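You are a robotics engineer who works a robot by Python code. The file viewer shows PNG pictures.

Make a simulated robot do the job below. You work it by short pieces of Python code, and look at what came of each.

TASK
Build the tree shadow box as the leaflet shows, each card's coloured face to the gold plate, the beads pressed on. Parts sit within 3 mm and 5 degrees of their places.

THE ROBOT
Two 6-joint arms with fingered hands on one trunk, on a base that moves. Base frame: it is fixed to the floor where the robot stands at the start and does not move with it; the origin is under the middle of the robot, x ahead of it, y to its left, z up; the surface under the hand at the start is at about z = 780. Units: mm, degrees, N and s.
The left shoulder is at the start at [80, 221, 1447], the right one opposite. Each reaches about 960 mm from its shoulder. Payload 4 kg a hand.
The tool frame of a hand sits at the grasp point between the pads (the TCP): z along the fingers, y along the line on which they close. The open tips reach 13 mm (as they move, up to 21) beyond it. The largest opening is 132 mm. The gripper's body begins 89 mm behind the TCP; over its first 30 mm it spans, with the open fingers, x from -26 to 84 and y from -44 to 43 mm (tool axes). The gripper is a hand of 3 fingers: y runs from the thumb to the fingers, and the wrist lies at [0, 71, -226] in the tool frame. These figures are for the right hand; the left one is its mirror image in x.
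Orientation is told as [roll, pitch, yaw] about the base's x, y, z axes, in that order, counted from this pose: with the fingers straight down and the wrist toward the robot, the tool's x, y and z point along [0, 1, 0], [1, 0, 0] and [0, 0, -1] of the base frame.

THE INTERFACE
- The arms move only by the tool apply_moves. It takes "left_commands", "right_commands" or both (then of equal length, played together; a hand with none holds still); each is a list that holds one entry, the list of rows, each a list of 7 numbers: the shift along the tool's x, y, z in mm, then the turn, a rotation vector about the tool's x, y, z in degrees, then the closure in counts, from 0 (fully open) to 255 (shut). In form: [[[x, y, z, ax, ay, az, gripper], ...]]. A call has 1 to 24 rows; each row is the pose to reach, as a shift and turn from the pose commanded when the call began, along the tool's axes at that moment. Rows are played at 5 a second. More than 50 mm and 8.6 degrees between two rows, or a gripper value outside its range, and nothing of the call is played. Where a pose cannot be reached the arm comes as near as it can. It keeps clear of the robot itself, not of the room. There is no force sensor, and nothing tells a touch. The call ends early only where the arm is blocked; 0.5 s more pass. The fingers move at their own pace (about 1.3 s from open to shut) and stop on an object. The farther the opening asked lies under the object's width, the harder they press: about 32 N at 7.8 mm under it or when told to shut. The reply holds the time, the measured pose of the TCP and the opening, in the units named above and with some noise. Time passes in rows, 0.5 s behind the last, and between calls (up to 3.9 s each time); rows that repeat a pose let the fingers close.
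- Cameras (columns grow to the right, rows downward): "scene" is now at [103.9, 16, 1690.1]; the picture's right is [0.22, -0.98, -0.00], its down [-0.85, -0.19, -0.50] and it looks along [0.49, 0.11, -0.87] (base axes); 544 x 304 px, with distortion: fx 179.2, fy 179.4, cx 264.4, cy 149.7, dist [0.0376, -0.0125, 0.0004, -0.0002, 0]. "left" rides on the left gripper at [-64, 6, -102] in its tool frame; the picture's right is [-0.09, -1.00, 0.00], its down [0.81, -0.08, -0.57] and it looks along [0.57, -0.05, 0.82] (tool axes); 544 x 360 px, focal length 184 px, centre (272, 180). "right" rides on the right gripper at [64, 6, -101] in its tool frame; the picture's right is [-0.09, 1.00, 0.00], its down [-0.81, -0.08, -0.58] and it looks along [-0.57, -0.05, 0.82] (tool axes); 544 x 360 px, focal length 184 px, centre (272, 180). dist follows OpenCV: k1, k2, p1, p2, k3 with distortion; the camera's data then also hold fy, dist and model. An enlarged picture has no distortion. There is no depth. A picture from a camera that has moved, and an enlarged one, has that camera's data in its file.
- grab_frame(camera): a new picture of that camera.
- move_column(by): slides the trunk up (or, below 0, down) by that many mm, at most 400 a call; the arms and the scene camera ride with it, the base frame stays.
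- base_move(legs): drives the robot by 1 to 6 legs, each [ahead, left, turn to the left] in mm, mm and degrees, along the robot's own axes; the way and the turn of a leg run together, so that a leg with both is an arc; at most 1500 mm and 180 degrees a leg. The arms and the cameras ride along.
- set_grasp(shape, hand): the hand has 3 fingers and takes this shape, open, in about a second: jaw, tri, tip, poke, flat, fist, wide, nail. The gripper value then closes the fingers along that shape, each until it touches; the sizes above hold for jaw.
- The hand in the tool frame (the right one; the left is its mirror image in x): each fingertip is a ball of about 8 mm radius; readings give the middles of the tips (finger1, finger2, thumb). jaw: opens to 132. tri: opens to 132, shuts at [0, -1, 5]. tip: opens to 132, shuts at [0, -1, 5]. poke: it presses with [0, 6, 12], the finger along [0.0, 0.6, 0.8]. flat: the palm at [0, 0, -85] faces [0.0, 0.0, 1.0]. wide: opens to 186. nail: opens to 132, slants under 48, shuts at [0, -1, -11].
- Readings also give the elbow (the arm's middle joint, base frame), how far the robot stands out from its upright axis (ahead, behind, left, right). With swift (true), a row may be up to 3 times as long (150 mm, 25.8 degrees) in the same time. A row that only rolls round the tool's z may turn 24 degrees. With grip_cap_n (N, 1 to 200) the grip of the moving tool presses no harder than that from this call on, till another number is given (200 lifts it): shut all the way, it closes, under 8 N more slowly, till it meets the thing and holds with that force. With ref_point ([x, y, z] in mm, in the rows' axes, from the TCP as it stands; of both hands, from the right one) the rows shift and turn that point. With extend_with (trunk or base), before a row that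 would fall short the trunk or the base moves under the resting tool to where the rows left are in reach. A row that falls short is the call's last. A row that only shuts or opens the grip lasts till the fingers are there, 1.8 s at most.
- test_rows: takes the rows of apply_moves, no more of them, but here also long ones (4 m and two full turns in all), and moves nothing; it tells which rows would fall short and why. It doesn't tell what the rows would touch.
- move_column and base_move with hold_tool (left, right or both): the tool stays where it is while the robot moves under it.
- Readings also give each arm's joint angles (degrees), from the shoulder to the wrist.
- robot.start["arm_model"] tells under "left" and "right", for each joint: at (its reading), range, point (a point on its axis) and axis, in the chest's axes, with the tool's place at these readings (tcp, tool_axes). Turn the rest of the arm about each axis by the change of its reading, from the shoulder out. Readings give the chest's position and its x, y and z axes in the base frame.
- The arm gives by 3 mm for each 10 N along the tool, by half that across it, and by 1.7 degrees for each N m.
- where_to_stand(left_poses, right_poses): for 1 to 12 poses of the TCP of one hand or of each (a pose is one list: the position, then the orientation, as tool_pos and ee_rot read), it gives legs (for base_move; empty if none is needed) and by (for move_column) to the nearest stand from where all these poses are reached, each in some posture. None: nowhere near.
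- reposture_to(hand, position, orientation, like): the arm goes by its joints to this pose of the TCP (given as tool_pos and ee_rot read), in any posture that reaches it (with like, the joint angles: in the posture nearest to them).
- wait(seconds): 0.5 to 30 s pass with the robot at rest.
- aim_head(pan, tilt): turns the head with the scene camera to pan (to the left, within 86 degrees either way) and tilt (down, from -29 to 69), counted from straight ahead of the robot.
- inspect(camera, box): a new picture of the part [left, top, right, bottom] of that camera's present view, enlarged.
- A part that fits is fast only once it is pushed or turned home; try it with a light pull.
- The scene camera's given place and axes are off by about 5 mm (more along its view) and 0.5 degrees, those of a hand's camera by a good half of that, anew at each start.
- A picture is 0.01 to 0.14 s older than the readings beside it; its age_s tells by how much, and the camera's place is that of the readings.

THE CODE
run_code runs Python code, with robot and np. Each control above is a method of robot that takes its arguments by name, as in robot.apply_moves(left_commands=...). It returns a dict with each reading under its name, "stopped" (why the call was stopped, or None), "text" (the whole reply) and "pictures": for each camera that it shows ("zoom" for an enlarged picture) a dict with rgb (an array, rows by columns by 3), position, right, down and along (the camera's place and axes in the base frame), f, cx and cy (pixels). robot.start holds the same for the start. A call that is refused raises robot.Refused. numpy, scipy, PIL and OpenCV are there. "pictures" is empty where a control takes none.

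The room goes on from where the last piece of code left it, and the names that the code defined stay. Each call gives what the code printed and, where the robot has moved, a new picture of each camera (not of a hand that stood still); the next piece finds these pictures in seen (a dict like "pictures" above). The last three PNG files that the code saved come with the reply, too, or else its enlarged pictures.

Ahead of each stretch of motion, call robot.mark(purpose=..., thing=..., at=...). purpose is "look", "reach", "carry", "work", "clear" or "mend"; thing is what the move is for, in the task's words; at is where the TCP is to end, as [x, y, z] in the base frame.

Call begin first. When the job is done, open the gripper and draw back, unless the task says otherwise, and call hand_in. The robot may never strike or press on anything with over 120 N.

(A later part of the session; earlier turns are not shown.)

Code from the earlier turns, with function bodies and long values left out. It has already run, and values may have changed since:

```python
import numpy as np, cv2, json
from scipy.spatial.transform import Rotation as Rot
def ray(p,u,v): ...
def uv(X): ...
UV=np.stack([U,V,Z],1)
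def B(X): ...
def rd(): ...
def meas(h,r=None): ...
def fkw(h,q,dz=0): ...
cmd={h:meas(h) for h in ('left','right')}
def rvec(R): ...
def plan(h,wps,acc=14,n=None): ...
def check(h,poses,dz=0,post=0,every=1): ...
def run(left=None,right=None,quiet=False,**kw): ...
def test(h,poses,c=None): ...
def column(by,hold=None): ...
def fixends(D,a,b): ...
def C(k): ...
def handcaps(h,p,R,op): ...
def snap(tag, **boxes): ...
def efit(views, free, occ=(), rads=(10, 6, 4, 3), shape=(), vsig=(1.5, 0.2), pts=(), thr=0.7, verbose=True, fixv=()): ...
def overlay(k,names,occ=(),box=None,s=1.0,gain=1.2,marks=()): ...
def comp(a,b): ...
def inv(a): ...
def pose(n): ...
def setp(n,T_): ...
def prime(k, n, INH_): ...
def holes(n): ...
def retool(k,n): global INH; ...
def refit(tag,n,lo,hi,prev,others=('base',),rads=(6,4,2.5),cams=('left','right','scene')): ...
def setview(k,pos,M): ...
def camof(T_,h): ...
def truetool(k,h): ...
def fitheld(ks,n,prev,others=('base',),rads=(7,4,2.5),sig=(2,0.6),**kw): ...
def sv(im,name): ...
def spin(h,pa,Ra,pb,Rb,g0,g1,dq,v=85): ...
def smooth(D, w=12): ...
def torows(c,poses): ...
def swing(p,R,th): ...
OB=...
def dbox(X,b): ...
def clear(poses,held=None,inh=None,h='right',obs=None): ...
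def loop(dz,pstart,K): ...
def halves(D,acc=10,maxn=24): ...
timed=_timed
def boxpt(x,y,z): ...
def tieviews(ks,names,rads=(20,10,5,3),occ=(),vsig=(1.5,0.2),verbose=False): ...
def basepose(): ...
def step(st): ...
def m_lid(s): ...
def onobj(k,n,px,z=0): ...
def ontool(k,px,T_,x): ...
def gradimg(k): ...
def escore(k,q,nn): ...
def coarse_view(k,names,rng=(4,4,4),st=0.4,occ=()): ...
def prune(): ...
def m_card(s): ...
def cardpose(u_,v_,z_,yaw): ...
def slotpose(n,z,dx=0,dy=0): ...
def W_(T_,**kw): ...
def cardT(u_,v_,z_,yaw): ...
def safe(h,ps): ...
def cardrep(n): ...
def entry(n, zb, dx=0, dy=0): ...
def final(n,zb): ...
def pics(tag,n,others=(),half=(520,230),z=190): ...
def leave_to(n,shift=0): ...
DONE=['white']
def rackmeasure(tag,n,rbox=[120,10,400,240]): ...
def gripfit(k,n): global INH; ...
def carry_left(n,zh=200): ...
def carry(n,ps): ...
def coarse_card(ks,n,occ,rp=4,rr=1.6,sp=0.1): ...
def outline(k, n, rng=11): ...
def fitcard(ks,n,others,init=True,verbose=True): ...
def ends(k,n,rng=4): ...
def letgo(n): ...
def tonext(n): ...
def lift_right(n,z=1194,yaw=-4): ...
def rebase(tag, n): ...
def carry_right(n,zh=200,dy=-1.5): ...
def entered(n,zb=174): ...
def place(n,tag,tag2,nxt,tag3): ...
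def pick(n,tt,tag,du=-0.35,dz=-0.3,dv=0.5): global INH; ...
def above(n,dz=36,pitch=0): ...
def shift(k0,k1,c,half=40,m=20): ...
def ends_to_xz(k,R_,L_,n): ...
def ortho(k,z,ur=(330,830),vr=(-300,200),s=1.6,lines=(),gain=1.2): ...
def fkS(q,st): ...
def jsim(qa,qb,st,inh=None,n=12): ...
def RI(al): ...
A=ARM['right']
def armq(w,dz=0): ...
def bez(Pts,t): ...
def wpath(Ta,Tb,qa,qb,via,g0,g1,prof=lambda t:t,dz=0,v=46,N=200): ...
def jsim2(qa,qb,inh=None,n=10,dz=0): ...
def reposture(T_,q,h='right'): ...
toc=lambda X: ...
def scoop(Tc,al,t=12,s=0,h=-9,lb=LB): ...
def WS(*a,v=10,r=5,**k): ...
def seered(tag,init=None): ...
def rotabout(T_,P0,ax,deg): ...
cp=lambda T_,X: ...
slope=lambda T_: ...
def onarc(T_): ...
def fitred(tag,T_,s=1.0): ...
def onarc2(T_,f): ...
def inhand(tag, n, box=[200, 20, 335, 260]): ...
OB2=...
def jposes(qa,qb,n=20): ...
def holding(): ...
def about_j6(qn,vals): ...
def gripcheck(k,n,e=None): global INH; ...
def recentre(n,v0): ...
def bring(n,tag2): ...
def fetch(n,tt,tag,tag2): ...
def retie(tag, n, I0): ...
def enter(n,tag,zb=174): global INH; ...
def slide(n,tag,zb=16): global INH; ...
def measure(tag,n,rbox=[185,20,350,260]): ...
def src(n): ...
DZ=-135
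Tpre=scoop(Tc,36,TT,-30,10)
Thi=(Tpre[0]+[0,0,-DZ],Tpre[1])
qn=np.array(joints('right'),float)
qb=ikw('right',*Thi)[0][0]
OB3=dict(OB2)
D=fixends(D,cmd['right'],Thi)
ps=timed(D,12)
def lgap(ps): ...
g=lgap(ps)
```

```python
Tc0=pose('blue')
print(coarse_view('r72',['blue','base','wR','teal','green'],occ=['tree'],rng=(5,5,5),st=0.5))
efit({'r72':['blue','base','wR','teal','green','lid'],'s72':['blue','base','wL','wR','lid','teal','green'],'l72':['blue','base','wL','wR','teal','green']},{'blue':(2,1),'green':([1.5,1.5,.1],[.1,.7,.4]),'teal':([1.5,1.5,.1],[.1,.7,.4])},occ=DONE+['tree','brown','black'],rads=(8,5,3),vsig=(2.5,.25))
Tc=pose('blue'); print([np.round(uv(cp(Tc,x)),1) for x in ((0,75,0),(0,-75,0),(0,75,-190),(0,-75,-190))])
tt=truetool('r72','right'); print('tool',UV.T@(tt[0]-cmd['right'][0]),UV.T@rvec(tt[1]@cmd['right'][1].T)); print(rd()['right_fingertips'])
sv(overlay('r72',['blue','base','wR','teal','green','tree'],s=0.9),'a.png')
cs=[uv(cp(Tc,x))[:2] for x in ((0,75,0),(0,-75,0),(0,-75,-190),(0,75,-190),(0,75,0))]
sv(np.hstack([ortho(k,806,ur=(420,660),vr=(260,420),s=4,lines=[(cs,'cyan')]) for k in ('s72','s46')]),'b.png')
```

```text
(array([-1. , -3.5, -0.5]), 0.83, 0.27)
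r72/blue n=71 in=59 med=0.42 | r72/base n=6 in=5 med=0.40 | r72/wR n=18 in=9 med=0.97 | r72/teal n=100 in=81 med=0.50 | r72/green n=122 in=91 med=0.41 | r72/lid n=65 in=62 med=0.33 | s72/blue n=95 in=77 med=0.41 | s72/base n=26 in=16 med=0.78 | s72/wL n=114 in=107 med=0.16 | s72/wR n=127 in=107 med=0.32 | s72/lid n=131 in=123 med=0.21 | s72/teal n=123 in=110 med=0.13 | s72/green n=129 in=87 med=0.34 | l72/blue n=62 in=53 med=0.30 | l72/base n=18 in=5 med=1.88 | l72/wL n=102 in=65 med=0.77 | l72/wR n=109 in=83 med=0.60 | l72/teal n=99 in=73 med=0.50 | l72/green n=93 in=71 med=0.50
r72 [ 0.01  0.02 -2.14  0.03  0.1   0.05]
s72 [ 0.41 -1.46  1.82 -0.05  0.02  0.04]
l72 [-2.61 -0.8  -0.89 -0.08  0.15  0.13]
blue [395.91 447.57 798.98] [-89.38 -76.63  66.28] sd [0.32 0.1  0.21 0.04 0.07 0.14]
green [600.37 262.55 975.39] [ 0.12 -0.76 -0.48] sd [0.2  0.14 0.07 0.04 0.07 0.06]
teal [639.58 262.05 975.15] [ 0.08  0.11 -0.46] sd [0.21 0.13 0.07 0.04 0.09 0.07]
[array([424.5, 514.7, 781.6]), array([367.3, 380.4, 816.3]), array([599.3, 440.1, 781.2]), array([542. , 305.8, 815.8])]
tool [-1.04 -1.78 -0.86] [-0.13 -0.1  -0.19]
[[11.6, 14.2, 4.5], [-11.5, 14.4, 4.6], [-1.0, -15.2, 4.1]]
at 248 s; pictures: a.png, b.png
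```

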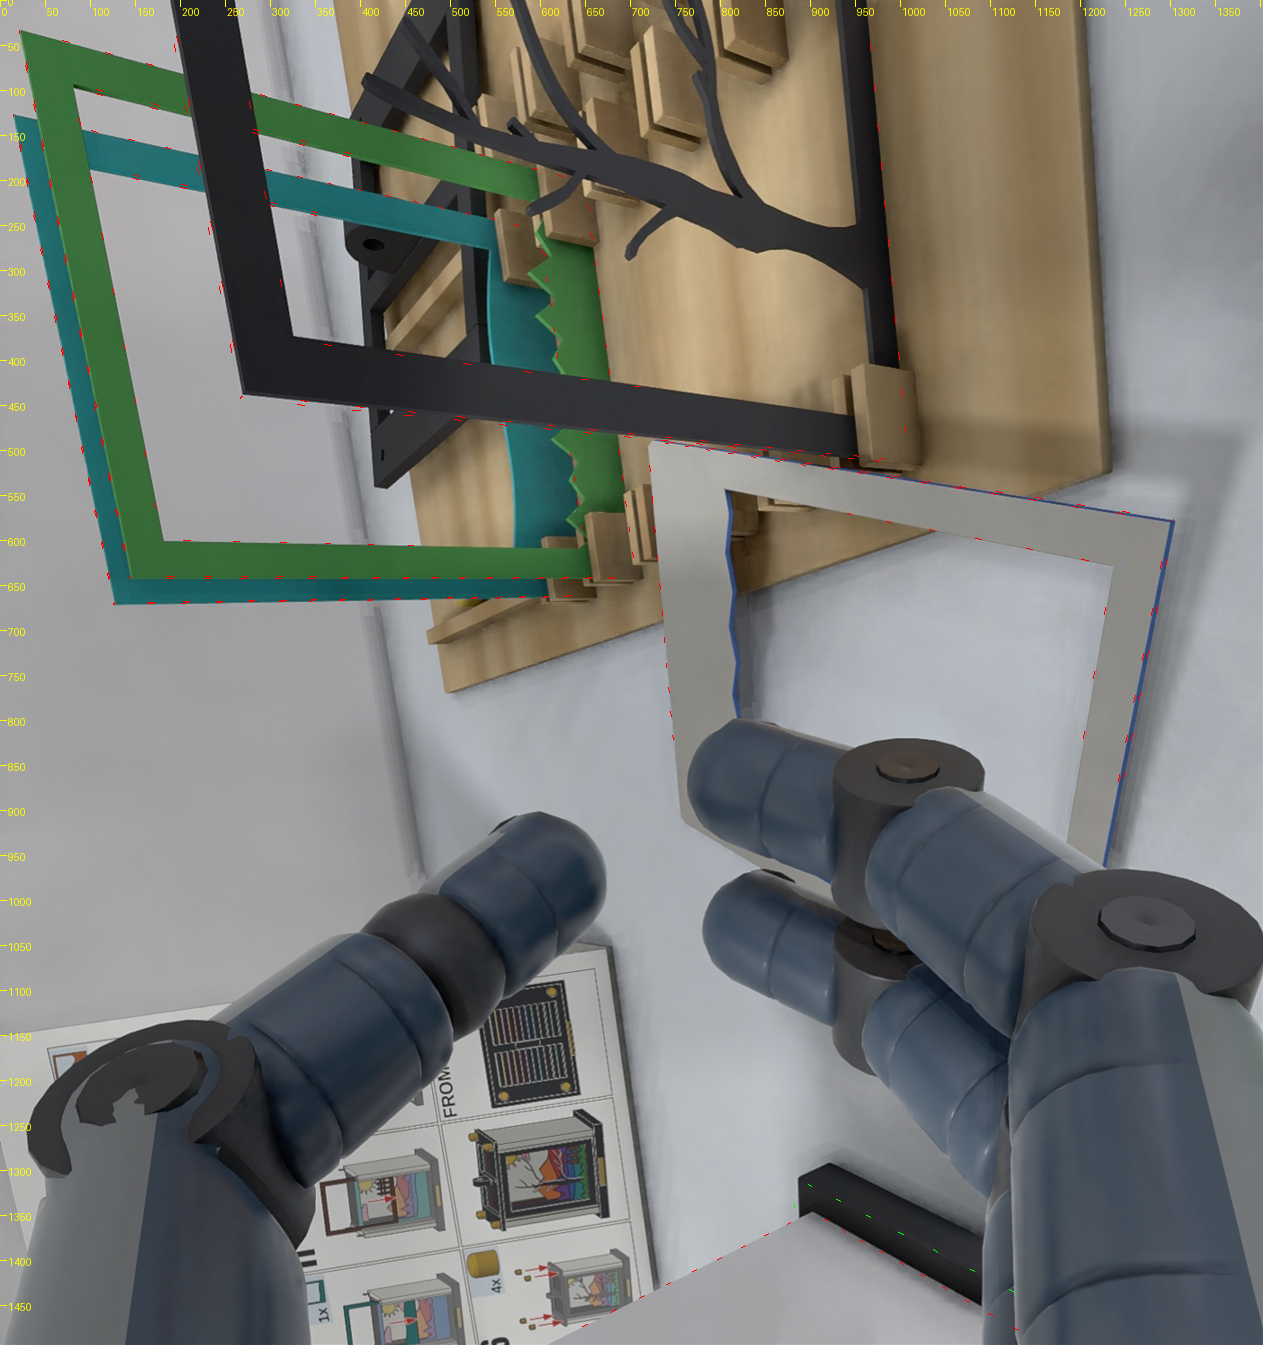

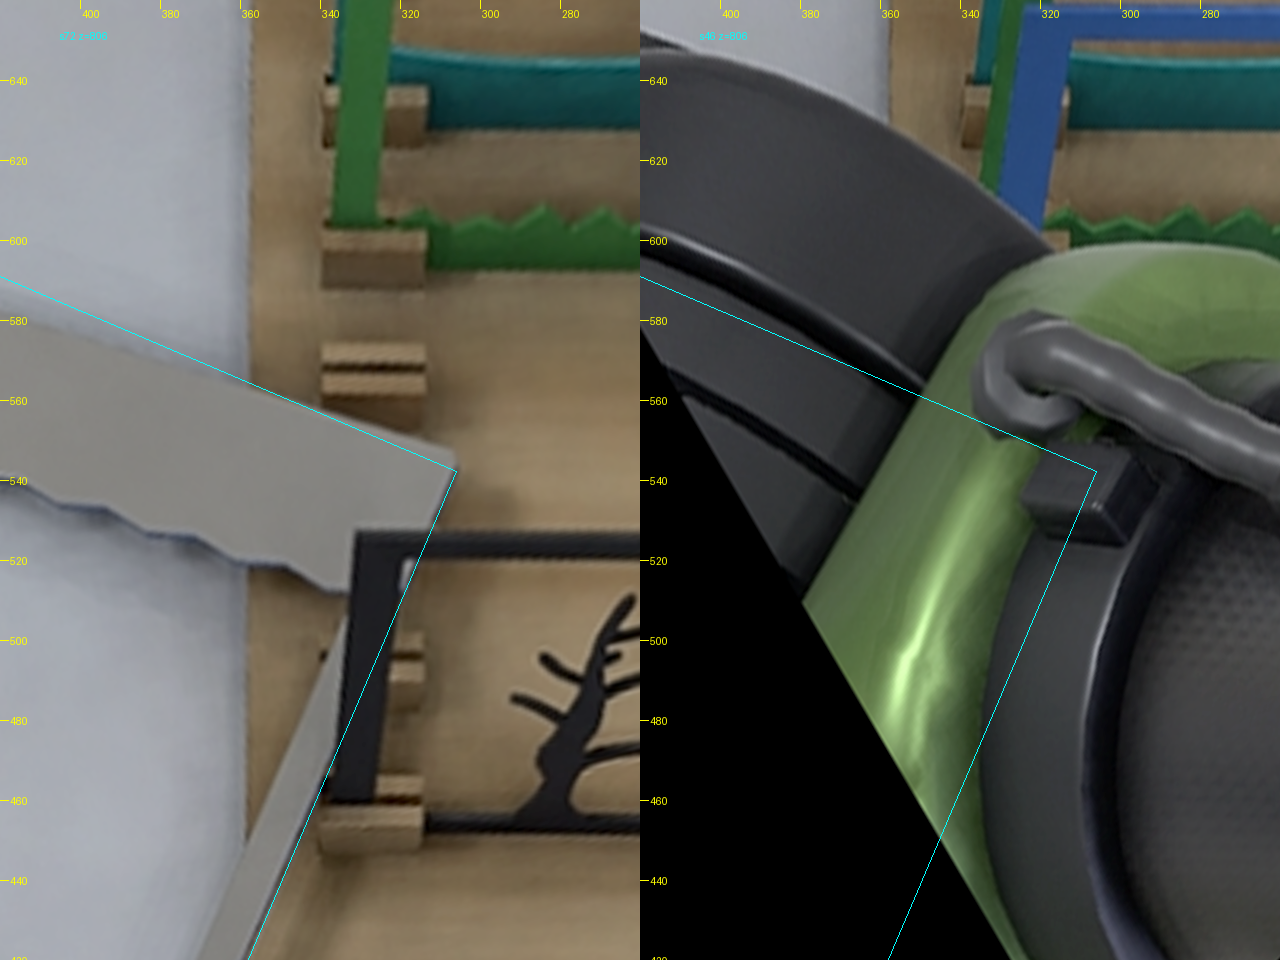

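```python
column(DZ,'left')
def seeblue(tag,free=(2,1),rads=(8,5,3),T_=None,rbox=[150,10,385,300],s=0.7):
    prune(); ks=snap(tag,scene=[175,120,375,245],right=rbox,left=[170,100,460,280]); kr,ks_,kl='r'+tag,'s'+tag,'l'+tag
    setview(kr,*camof(cmd['right'],'right'))
    if T_ is not None: setp('blue',T_)
    oc=DONE+['tree','brown','black']
    print(coarse_view(ks_,['base','wL','wR','lid','teal','green'],occ=oc+['blue']),coarse_view(kl,['base','wL','wR'],occ=DONE))
    tieviews([ks_],['base','wL','wR','lid','teal','green'],occ=oc+['blue'],rads=(6,4,3),vsig=(3,.3)); tieviews([kl],['base','wL','wR'],occ=DONE,rads=(6,4,3),vsig=(2,.2))
    print(coarse_view(kr,['base','wR','teal','green'],occ=['tree','blue'],rng=(5,5,5),st=0.5))
    tieviews([kr],['base','wR','teal','green'],occ=['tree','blue'],rads=(8,5,3),vsig=(2.5,.25))
    efit({kr:['blue'],ks_:['blue'],kl:['blue']},{'blue':free},occ=oc+['base','wL','wR'],rads=rads,fixv=ks,verbose=False)
    efit({kr:['blue','base','wR','teal','green'],ks_:['blue'],kl:['blue']},{'blue':free},occ=oc,rads=(5,3),fixv=[ks_,kl],vsig=(2.5,.25))
    T2=pose('blue'); tt=truetool(kr,'right'); print('tool',UV.T@(tt[0]-cmd['right'][0]),UV.T@rvec(tt[1]@cmd['right'][1].T))
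    for f in rd()['right_fingertips']: x=T2[1].T@(tt[0]+tt[1]@np.array(f)-T2[0]); print(f,'t,s,h',np.round([-x[1],-x[2],x[0]],1),'z',round((tt[0]+tt[1]@np.array(f))[2],1))
    I_=comp(inv(tt),T2); print('inh',I_[0],Rot.from_matrix(I_[1]).as_euler('xyz',degrees=True),'slope',slope(T2),'botL',uv(cp(T2,(0,75,-190))),'botR',uv(cp(T2,(0,-75,-190))))
    sv(overlay(kr,['blue','wR','teal','green'],s=s),'a.png'); sv(overlay(ks_,['blue','base','wR','lid','teal','green'],s=1.1),'b.png'); return tt
tt=seeblue('73',free=(.3,.15))
```

```text
left uv [ 338.28  690.62 1011.1 ] err [ 5.35 -2.79  1.1 ] rot err [ 0.1  -0.01 -0.06] open 131.9 q [  31.6  -16.9  102.    88.7 -104.1   -5.2]
right uv [362.55 432.04 828.9 ] err [ 0.2  -1.57 -0.61] rot err [-0.1  -0.13  0.01] open 11.6 q [ -64.8    5.2   60.2  -84.5 -111.3  -78.8]
t 251.3 chest z 1448.8 stopped None
(array([ 1.2, -0.8, -0.4]), 0.84, 0.65) (array([-0.4,  1.2, -0.4]), 0.77, 0.3)
(array([-1. , -2.5,  0. ]), 0.69, 0.26)
r73/blue n=115 in=104 med=0.28 | r73/base n=8 in=5 med=0.78 | r73/wR n=12 in=11 med=0.16 | r73/teal n=21 in=17 med=0.67 | r73/green n=20 in=13 med=0.68 | s73/blue n=108 in=88 med=0.30 | l73/blue n=62 in=50 med=0.39
r73 [-0.4  -1.17 -1.33 -0.11  0.06  0.26]
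s73 [ 0.4  -1.22  1.57 -0.05  0.02  0.02]
l73 [-1.67  1.13 -0.24  0.14  0.16  0.04]
blue [396.41 447.23 799.03] [-89.37 -76.53  66.2 ] sd [0.15 0.07 0.11 0.03 0.05 0.06]
tool [-0.79 -1.88  0.1 ] [ 0.05 -0.01 -0.13]
[11.6, 14.2, 4.5] t,s,h [ 45.9 -30.7   9. ] z 818.6
[-11.5, 14.4, 4.6] t,s,h [ 22.8 -30.7   8.8] z 813.0
[-1.0, -15.2, 4.1] t,s,h [ 33.3 -13.8  33. ] z 839.0
inh [-34.4    3.45  34.57] [-179.83   35.97  -89.89] slope 0.14739569417873297 botL [599.74 439.48 781.07] botR [542.38 305.36 816.02]
at 251 s; pictures: scene, right, a.png, b.png
```

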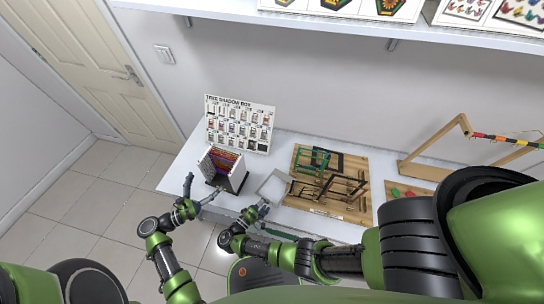

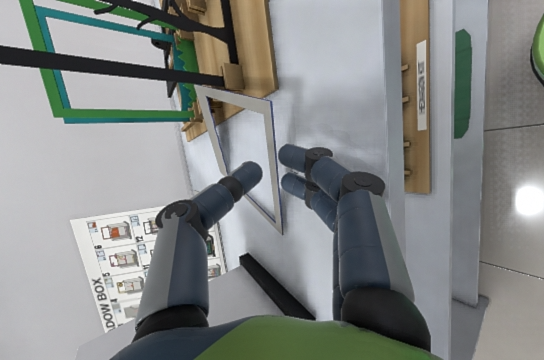

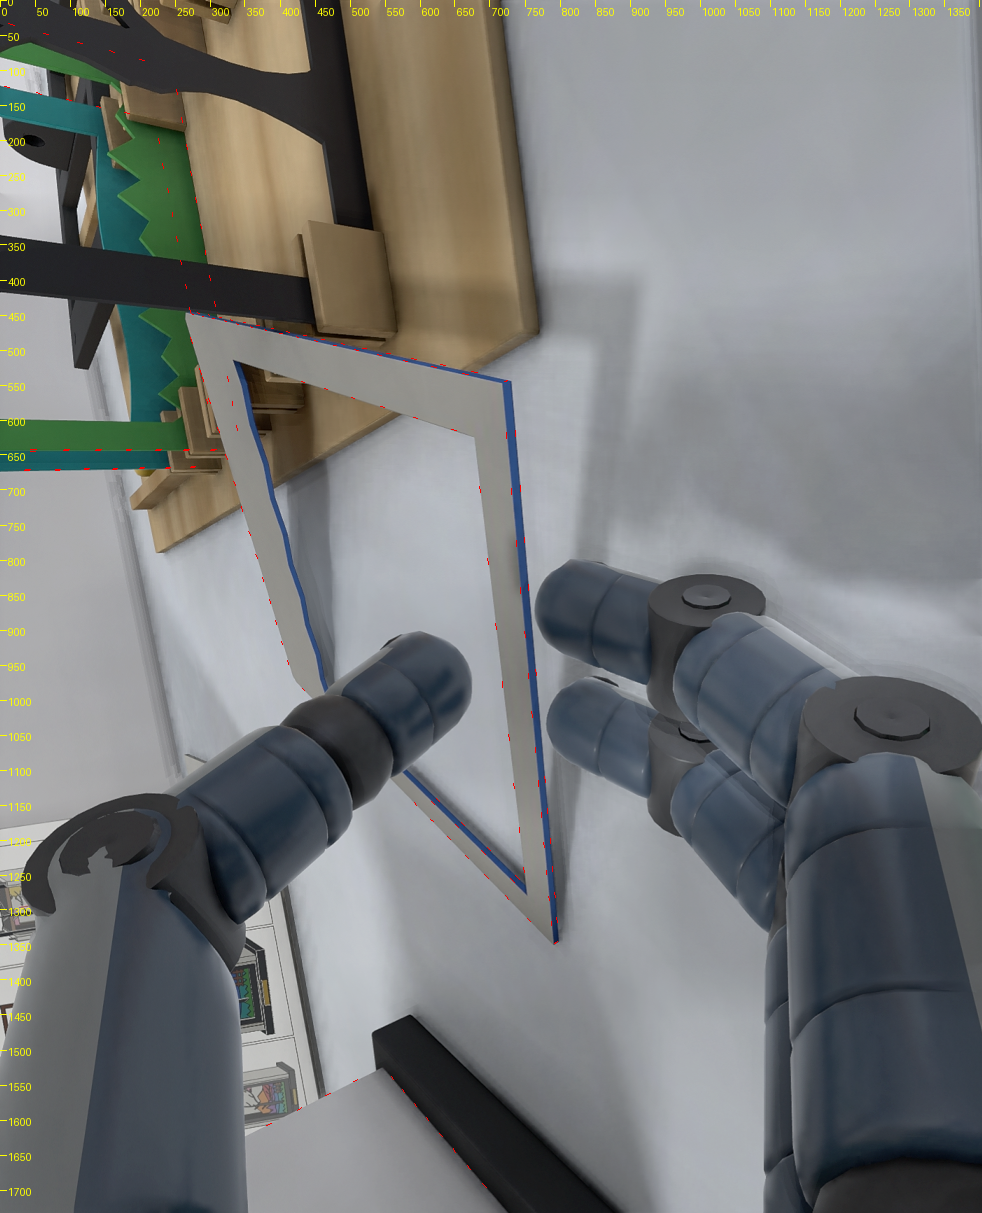

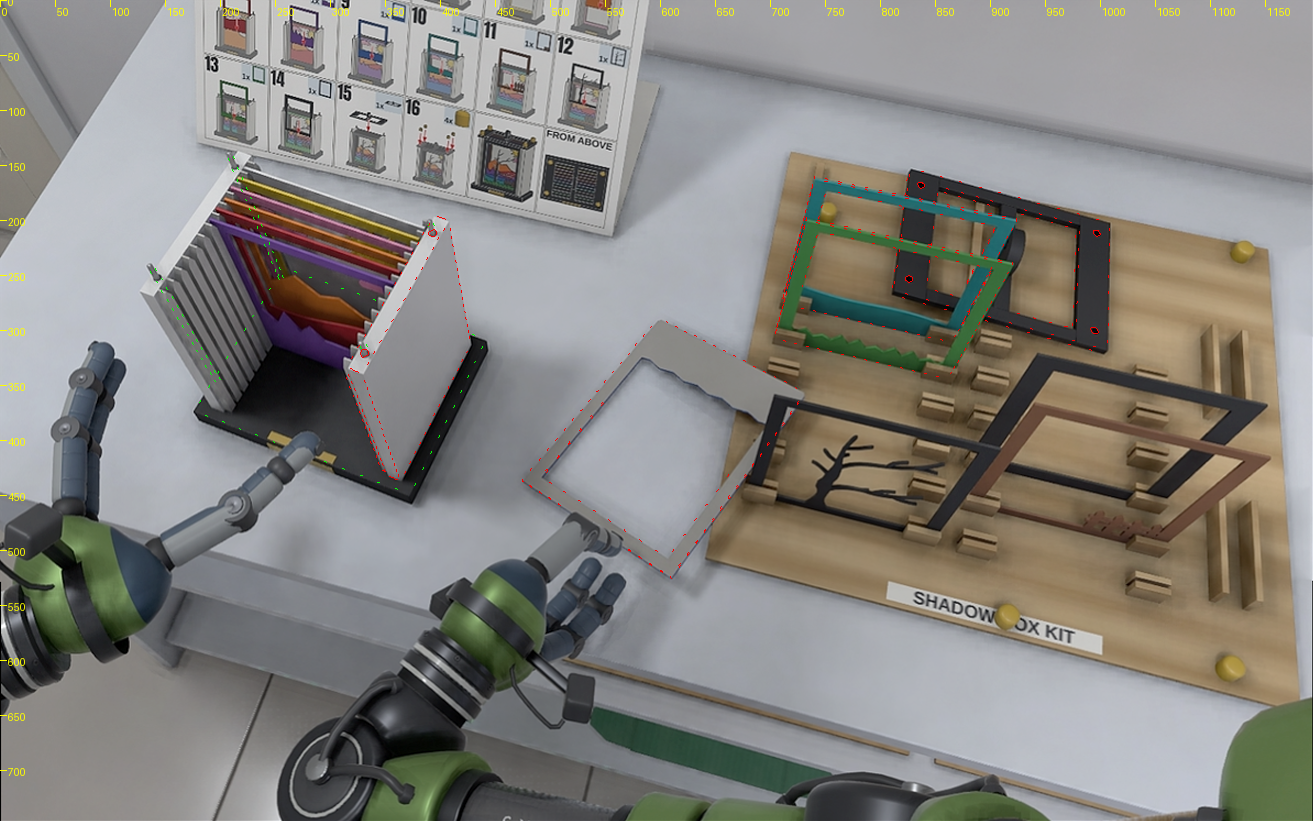

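```python
c=C('r73')
def intool(px,x):
    o,d=c['position'],ray(c,px) if True else None
    d=np.array(d).reshape(-1)[-3:]
    o=tt[1].T@(o-tt[0]); d=tt[1].T@d; return o+d*(x-o[0])/d[0]
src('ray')
for px,x in (((1008,850),22),((1093,858),22),((926,858),22),((1275,1022),23),((1402,1035),23),((1146,1035),23),((997,1045),-2),((765,868),12),((830,800),12)): print(px,np.round(intool(px,x),1))
```

```text
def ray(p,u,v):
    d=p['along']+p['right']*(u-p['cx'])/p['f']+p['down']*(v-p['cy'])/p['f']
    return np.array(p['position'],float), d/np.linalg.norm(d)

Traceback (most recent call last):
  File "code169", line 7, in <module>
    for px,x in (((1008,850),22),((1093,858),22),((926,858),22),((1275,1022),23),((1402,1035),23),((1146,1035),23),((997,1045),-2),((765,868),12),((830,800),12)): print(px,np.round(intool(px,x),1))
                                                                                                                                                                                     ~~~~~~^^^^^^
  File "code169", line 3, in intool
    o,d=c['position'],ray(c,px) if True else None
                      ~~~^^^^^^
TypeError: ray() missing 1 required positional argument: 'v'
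at 251 s; pictures: none, as the robot has not moved
```

```python
def intool(px,x):
    o,d=ray(c,*px); o=tt[1].T@(o-tt[0]); d=tt[1].T@d; return o+d*(x-o[0])/d[0]
for px,x in (((1008,850),22),((1093,858),22),((926,858),22),((1275,1022),23),((1402,1035),23),((1146,1035),23),((997,1045),-2),((765,868),12),((830,800),12)): print(px,np.round(intool(px,x),1))
```

```text
(1008, 850) [ 22.   28.5 -13.9]
(1093, 858) [ 22.   35.5 -16.7]
(926, 858) [ 22.   21.  -14.2]
(1275, 1022) [ 23.   40.6 -44.1]
(1402, 1035) [ 23.   48.  -46.5]
(1146, 1035) [ 23.   31.8 -44.6]
(997, 1045) [ -2.   29.1 -12. ]
(765, 868) [12.   5.8  5.5]
(830, 800) [12.  14.3 22.3]
at 251 s; pictures: none, as the robot has not moved
```

```python
Tc=pose('blue'); cmd['right']=tt; TT=36
wp=lambda T_,**kw:dict(p=T_[0],R=T_[1],**kw)
ps=plan('right',[wp(scoop(Tc,37,TT,-19,0),v=12,r=5),wp(scoop(Tc,38,TT,-10,-9),v=8,r=4),wp(scoop(Tc,38,TT,-3,-11),v=5,r=2),wp(scoop(Tc,38,TT,2.5,-11),v=5)],acc=5)
check('right',ps); safe('right',ps)
robot.mark(purpose='mend',thing='blue card',at=[float(x) for x in ps[-1][0]])
run(right=ps); tt=seeblue('74',free=(1,.5))
```

```text
0 [363 430 828] tilt 55 wrist [164 535 902] low 803 d 655 ([-64, 4, 62, -84, -111, -79], 4.1)
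1 [368 426 824] tilt 54 wrist [170 531 900] low 798 d 654 ([-64, 4, 62, -84, -110, -79], 5.1)
2 [373 422 818] tilt 54 wrist [176 526 897] low 793 d 655 ([-63, 3, 62, -84, -109, -78], 6.3)
3 [378 418 813] tilt 53 wrist [182 523 894] low 788 d 656 ([-62, 3, 61, -83, -108, -78], 7.3)
4 [382 416 811] tilt 53 wrist [186 521 893] low 786 d 656 ([-61, 3, 61, -84, -107, -77], 8.0)
5 [387 414 811] tilt 53 wrist [191 519 892] low 785 d 655 ([-60, 3, 61, -84, -106, -77], 8.7)
6 [389 413 811] tilt 53 wrist [193 518 892] low 785 d 655 ([-60, 3, 62, -84, -106, -77], 9.0)
right uv [390.15 412.59 809.6 ] err [ 0.96 -0.29 -1.11] rot err [-0.27 -0.09  0.32] open 11.6 q [ -59.9    3.2   60.4  -84.2 -105.9  -76.8]
t 253.2 chest z 1448.8 stopped None
(array([ 0.8, -0.8, -0. ]), 0.84, 0.65) (array([-0. ,  0.8, -0.4]), 0.77, 0.3)
(array([ 2.5,  0. , -0.5]), 0.64, 0.27)
r74/blue n=111 in=108 med=0.22 | r74/base n=4 in=3 med=0.80 | r74/wR n=2 in=1 med=0.82 | r74/teal n=12 in=11 med=0.58 | r74/green n=17 in=14 med=0.52 | s74/blue n=109 in=99 med=0.26 | l74/blue n=62 in=52 med=0.40
r74 [-0.51 -1.79 -0.6  -0.11  0.08  0.2 ]
s74 [ 0.42 -1.3   1.63 -0.05  0.02  0.02]
l74 [-1.62  1.04 -0.25  0.14  0.16  0.04]
blue [396.47 447.24 799.02] [-89.42 -76.53  66.22] sd [0.23 0.08 0.14 0.04 0.07 0.07]
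tool [-0.42 -0.25 -0.07] [-0.11  0.01  0.3 ]
[11.6, 14.2, 4.5] t,s,h [ 48.3   1.4 -10.7] z 799.8
[-11.5, 14.4, 4.6] t,s,h [ 25.2   1.3 -11. ] z 794.2
[-1.0, -15.2, 4.1] t,s,h [35.5 19.1 12.7] z 819.6
inh [-36.64   6.38  -3.08] [179.78  37.9  -89.86] slope 0.1358513777137091 botL [599.8 439.4 781.1] botR [542.38 305.31 816.03]
at 253 s; pictures: scene, right, a.png, b.png
```

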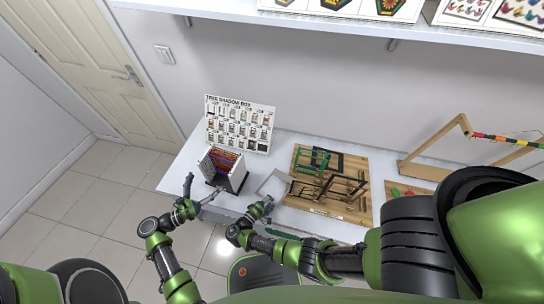

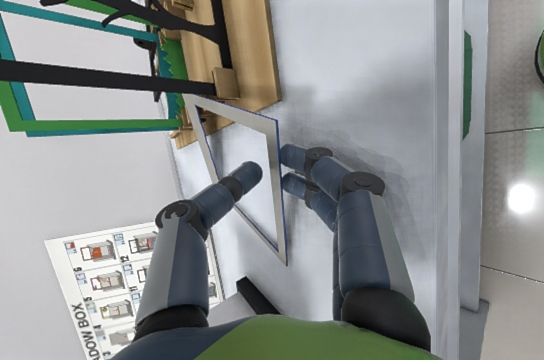

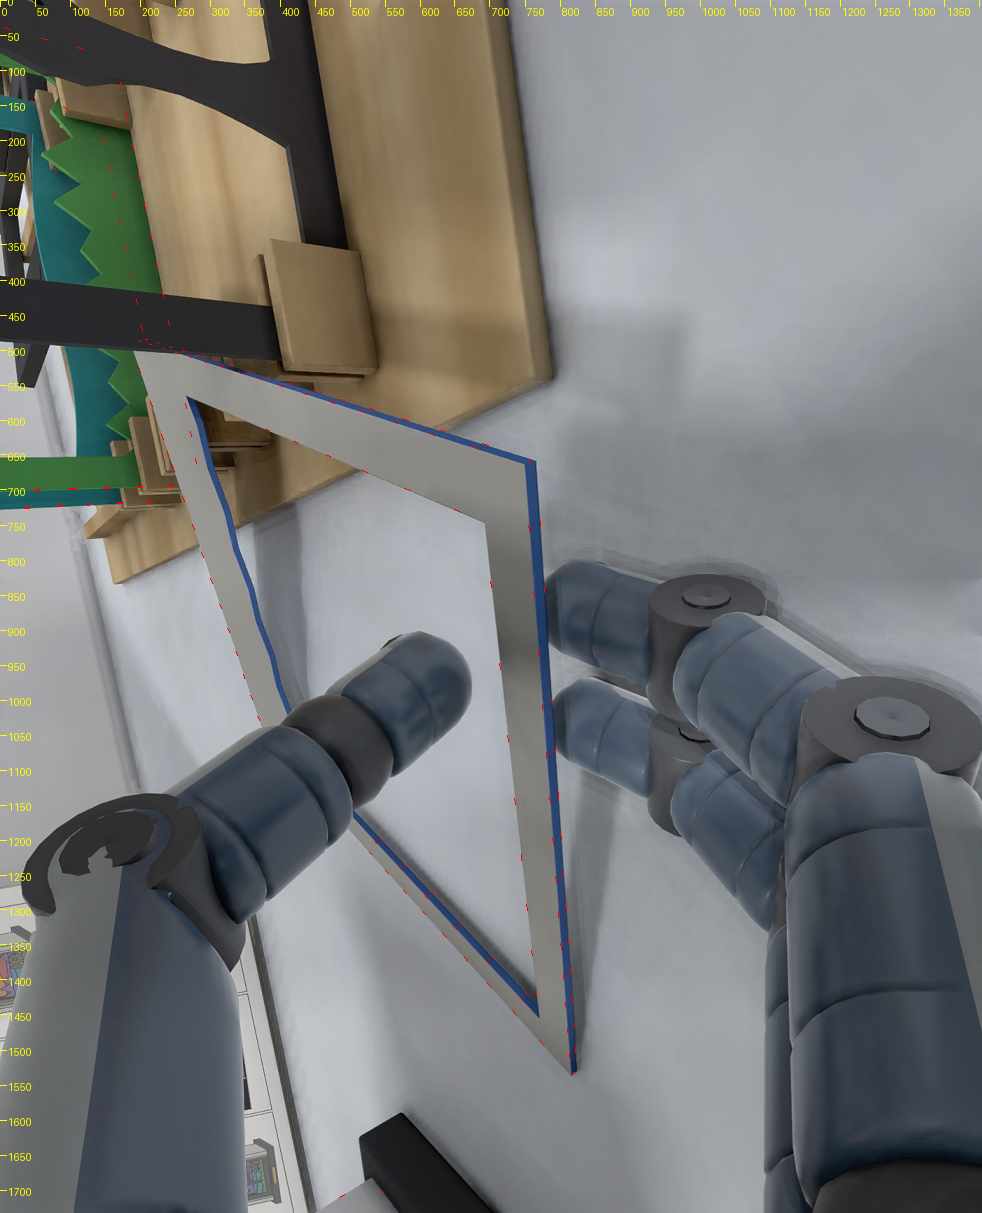

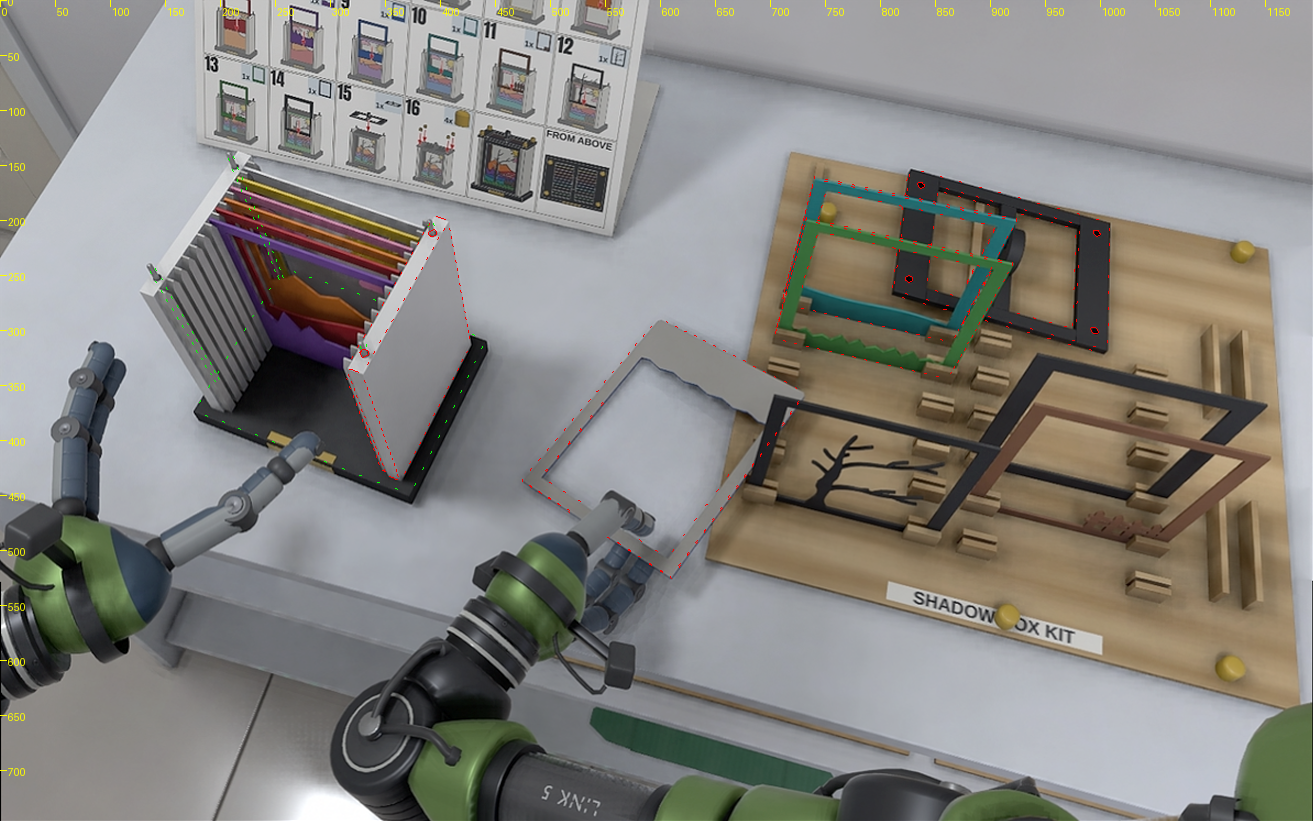

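```python
Tc=pose('blue'); cmd['right']=tt; TT=36.6
K_=cp(Tc,(-1,75,-188)); Hc=B([536,340,809.]); axb=K_-Hc
sg=1 if slope(rotabout(Tc,K_,axb,10))>0 else -1
def onarc_b(a,a1=28): 
    T_=rotabout(Tc,K_,axb,sg*a); al=38-32*a/a1; return T_,scoop(T_,al,TT,3+8*np.radians(38-al),-9)
wps=[wp(scoop(Tc,38,TT,3,-10.4),v=3,r=.5),wp(onarc_b(0)[1],v=3,r=.5)]+[wp(onarc_b(a)[1],v=min(4+a,11),r=3) for a in np.arange(2,28.1,2)]
ps=plan('right',wps,acc=4); check('right',ps,every=2); safe('right',ps)
T2=onarc_b(28)[0]; print([np.round(uv(cp(T2,x)),1) for x in ((0,75,0),(0,-75,0),(0,75,-190),(0,-75,-190))], lgap(ps[::3]))
# gap of the right side bar to the tree card's left edge
for a in (0,4,10,20,28):
    T_=onarc_b(a)[0]; E=np.array([uv(cp(T_,(0,-75,-s_))) for s_ in np.linspace(0,190,96)]); print(a,round(dbox(E,([453,180,780],[460,337.5,976])).min(),1),end='; ')
robot.mark(purpose='mend',thing='blue card',at=[float(x) for x in ps[-1][0]])
run(right=ps); tt=seeblue('75',free=(3,2),rads=(24,14,8,4),T_=T2)
```

```text
0 [390 412 812] tilt 53 wrist [193 517 893] low 786 d 654 ([-60, 3, 62, -84, -106, -78], 9.0)
2 [391 415 822] tilt 54 wrist [194 519 902] low 797 d 648 ([-60, 2, 64, -85, -106, -79], 8.7)
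4 [395 418 842] tilt 54 wrist [195 521 918] low 817 d 636 ([-59, 1, 69, -87, -107, -82], 8.3)
6 [401 420 863] tilt 55 wrist [200 523 934] low 837 d 624 ([-59, 0, 72, -90, -107, -84], 8.3)
8 [409 420 881] tilt 56 wrist [207 524 948] low 856 d 613 ([-58, -1, 76, -92, -106, -86], 8.8)
10 [413 420 889] tilt 57 wrist [210 524 954] low 864 d 608 ([-57, -1, 77, -93, -106, -87], 9.0)
[array([452.6, 522. , 866.9]), array([391.6, 387.3, 892. ]), array([599.9, 439.1, 780.1]), array([538.9, 304.3, 805.2])] [94, 82, 64, 50]
0 2.9; 4 4.0; 10 5.5; 20 7.9; 28 9.8; right uv [414.09 420.28 886.9 ] err [ 1.54  0.59 -1.88] rot err [ 0.03  0.09 -0.01] open 11.6 q [ -57.1   -0.5   76.3  -92.5 -105.8  -86.6]
t 255.9 chest z 1448.8 stopped None
(array([ 0.8, -0.8, -0. ]), 0.84, 0.65) (array([-0.8,  1.2, -0.4]), 0.77, 0.3)
(array([ 0.,  1., -3.]), 0.8, 0.21)
r75/blue n=127 in=118 med=0.26 | r75/base n=7 in=4 med=0.97 | r75/wR n=14 in=13 med=0.27 | r75/teal n=41 in=28 med=0.45 | r75/green n=48 in=31 med=0.43 | s75/blue n=114 in=85 med=0.37 | l75/blue n=60 in=42 med=0.23
r75 [-0.38 -1.57 -0.21 -0.14  0.12  0.13]
s75 [ 0.49 -1.29  1.65 -0.05  0.01  0.02]
l75 [-1.7   1.08 -0.26  0.14  0.16  0.04]
blue [422.02 455.37 878.32] [-21.92 -61.42  -4.93] sd [0.11 0.09 0.12 0.05 0.05 0.04]
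tool [-0.03  0.45 -0.93] [0.16 0.24 0.12]
[11.6, 14.2, 4.5] t,s,h [48.6  6.7 -9.5] z 875.7
[-11.5, 14.4, 4.6] t,s,h [25.5  6.6 -9.5] z 871.6
[-1.0, -15.2, 4.1] t,s,h [36.2  9.9 19.9] z 897.9
inh [-37.11   6.04  -2.9 ] [179.45   7.07 -90.56] slope 26.342739895163195 botL [600.62 438.59 780.62] botR [539.66 304.18 807.41]
at 256 s; pictures: scene, right, a.png, b.png
```

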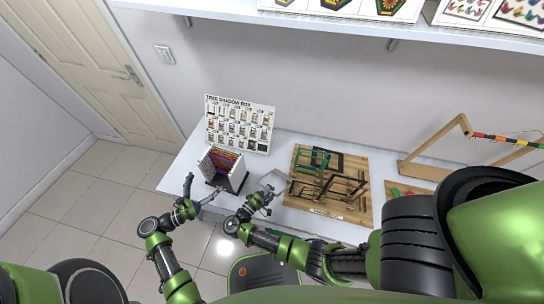

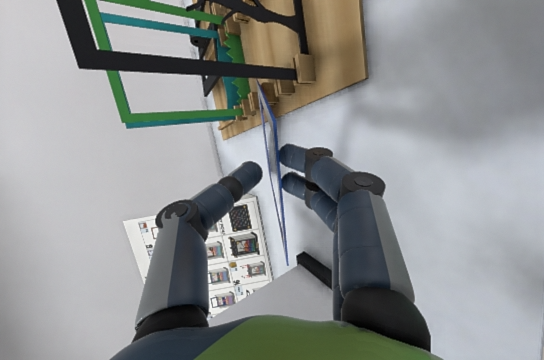

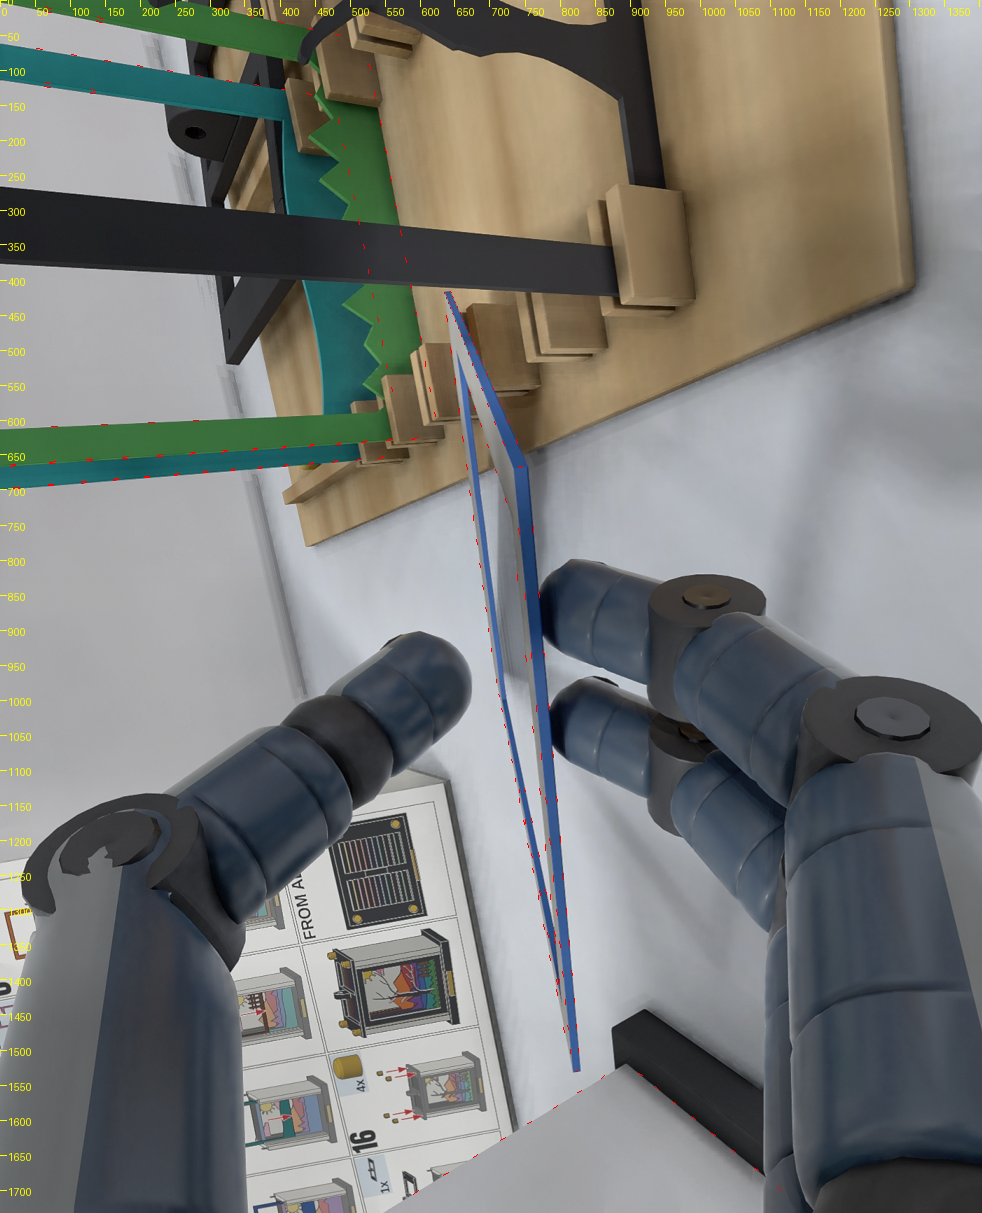

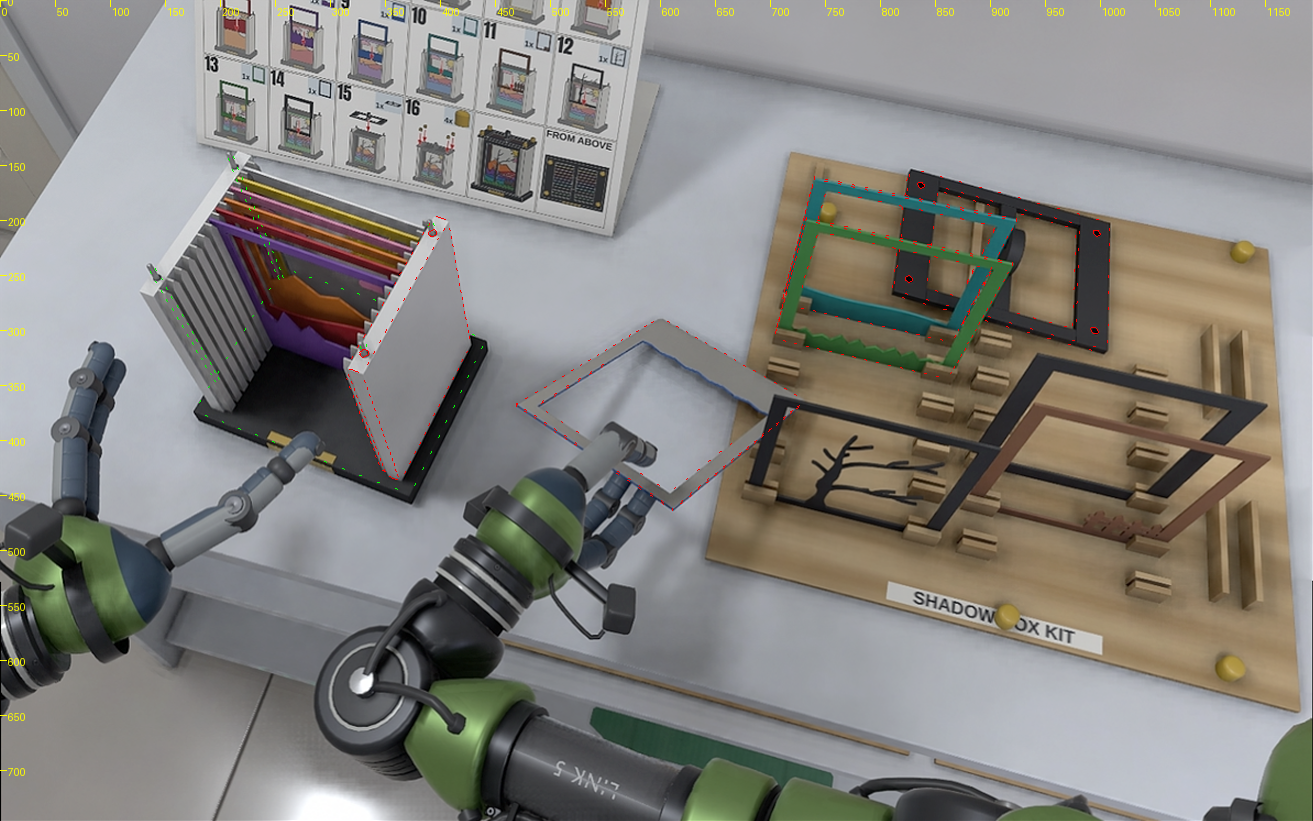

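```python
Tc=pose('blue'); cmd['right']=tt
Tg=(tt[0]+Tc[1]@np.array([0.5,0,-4.0]),tt[1])
ps=plan('right',[wp(Tg,v=4)],acc=5,n=2); run(right=ps); tt=seeblue('76',free=(2,1),rads=(14,8,4))
```

```text
right uv [417.17 419.53 886.8 ] err [1.3  1.18 0.29] rot err [-0.13 -0.16 -0.13] open 11.6 q [ -56.6   -0.5   76.2  -92.6 -105.3  -86.4]
t 256.8 chest z 1448.8 stopped None
(array([ 0.8, -1.2,  0.4]), 0.84, 0.65) (array([-0. ,  0.8, -0.4]), 0.77, 0.3)
(array([ 0. ,  0. , -0.5]), 0.82, 0.21)
r76/blue n=90 in=59 med=0.66 | r76/base n=6 in=2 med=1.26 | r76/wR n=14 in=13 med=0.54 | r76/teal n=43 in=32 med=0.54 | r76/green n=48 in=31 med=0.63 | s76/blue n=111 in=74 med=0.64 | l76/blue n=53 in=38 med=0.22
r76 [ 0.65 -0.93 -2.91 -0.12 -0.03 -0.05]
s76 [ 0.52 -1.33  1.66 -0.05  0.01  0.02]
l76 [-1.64  1.07 -0.26  0.14  0.16  0.04]
blue [422.51 452.54 878.32] [-22.31 -61.25  -3.69] sd [0.14 0.11 0.26 0.07 0.06 0.06]
tool [-0.5   0.19  0.83] [-0.15 -0.27  0.05]
[11.6, 14.2, 4.5] t,s,h [46.4  7.8 -9.3] z 875.2
[-11.5, 14.4, 4.6] t,s,h [23.3  7.9 -9.1] z 871.1
[-1.0, -15.2, 4.1] t,s,h [34.4 10.9 20.2] z 897.4
inh [-34.96   6.81  -4.4 ] [-179.9     6.82  -91.16] slope 26.420298014815113 botL [601.04 438.29 780.09] botR [542.3  303.02 807.47]
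at 257 s; pictures: scene, a.png, b.png
```

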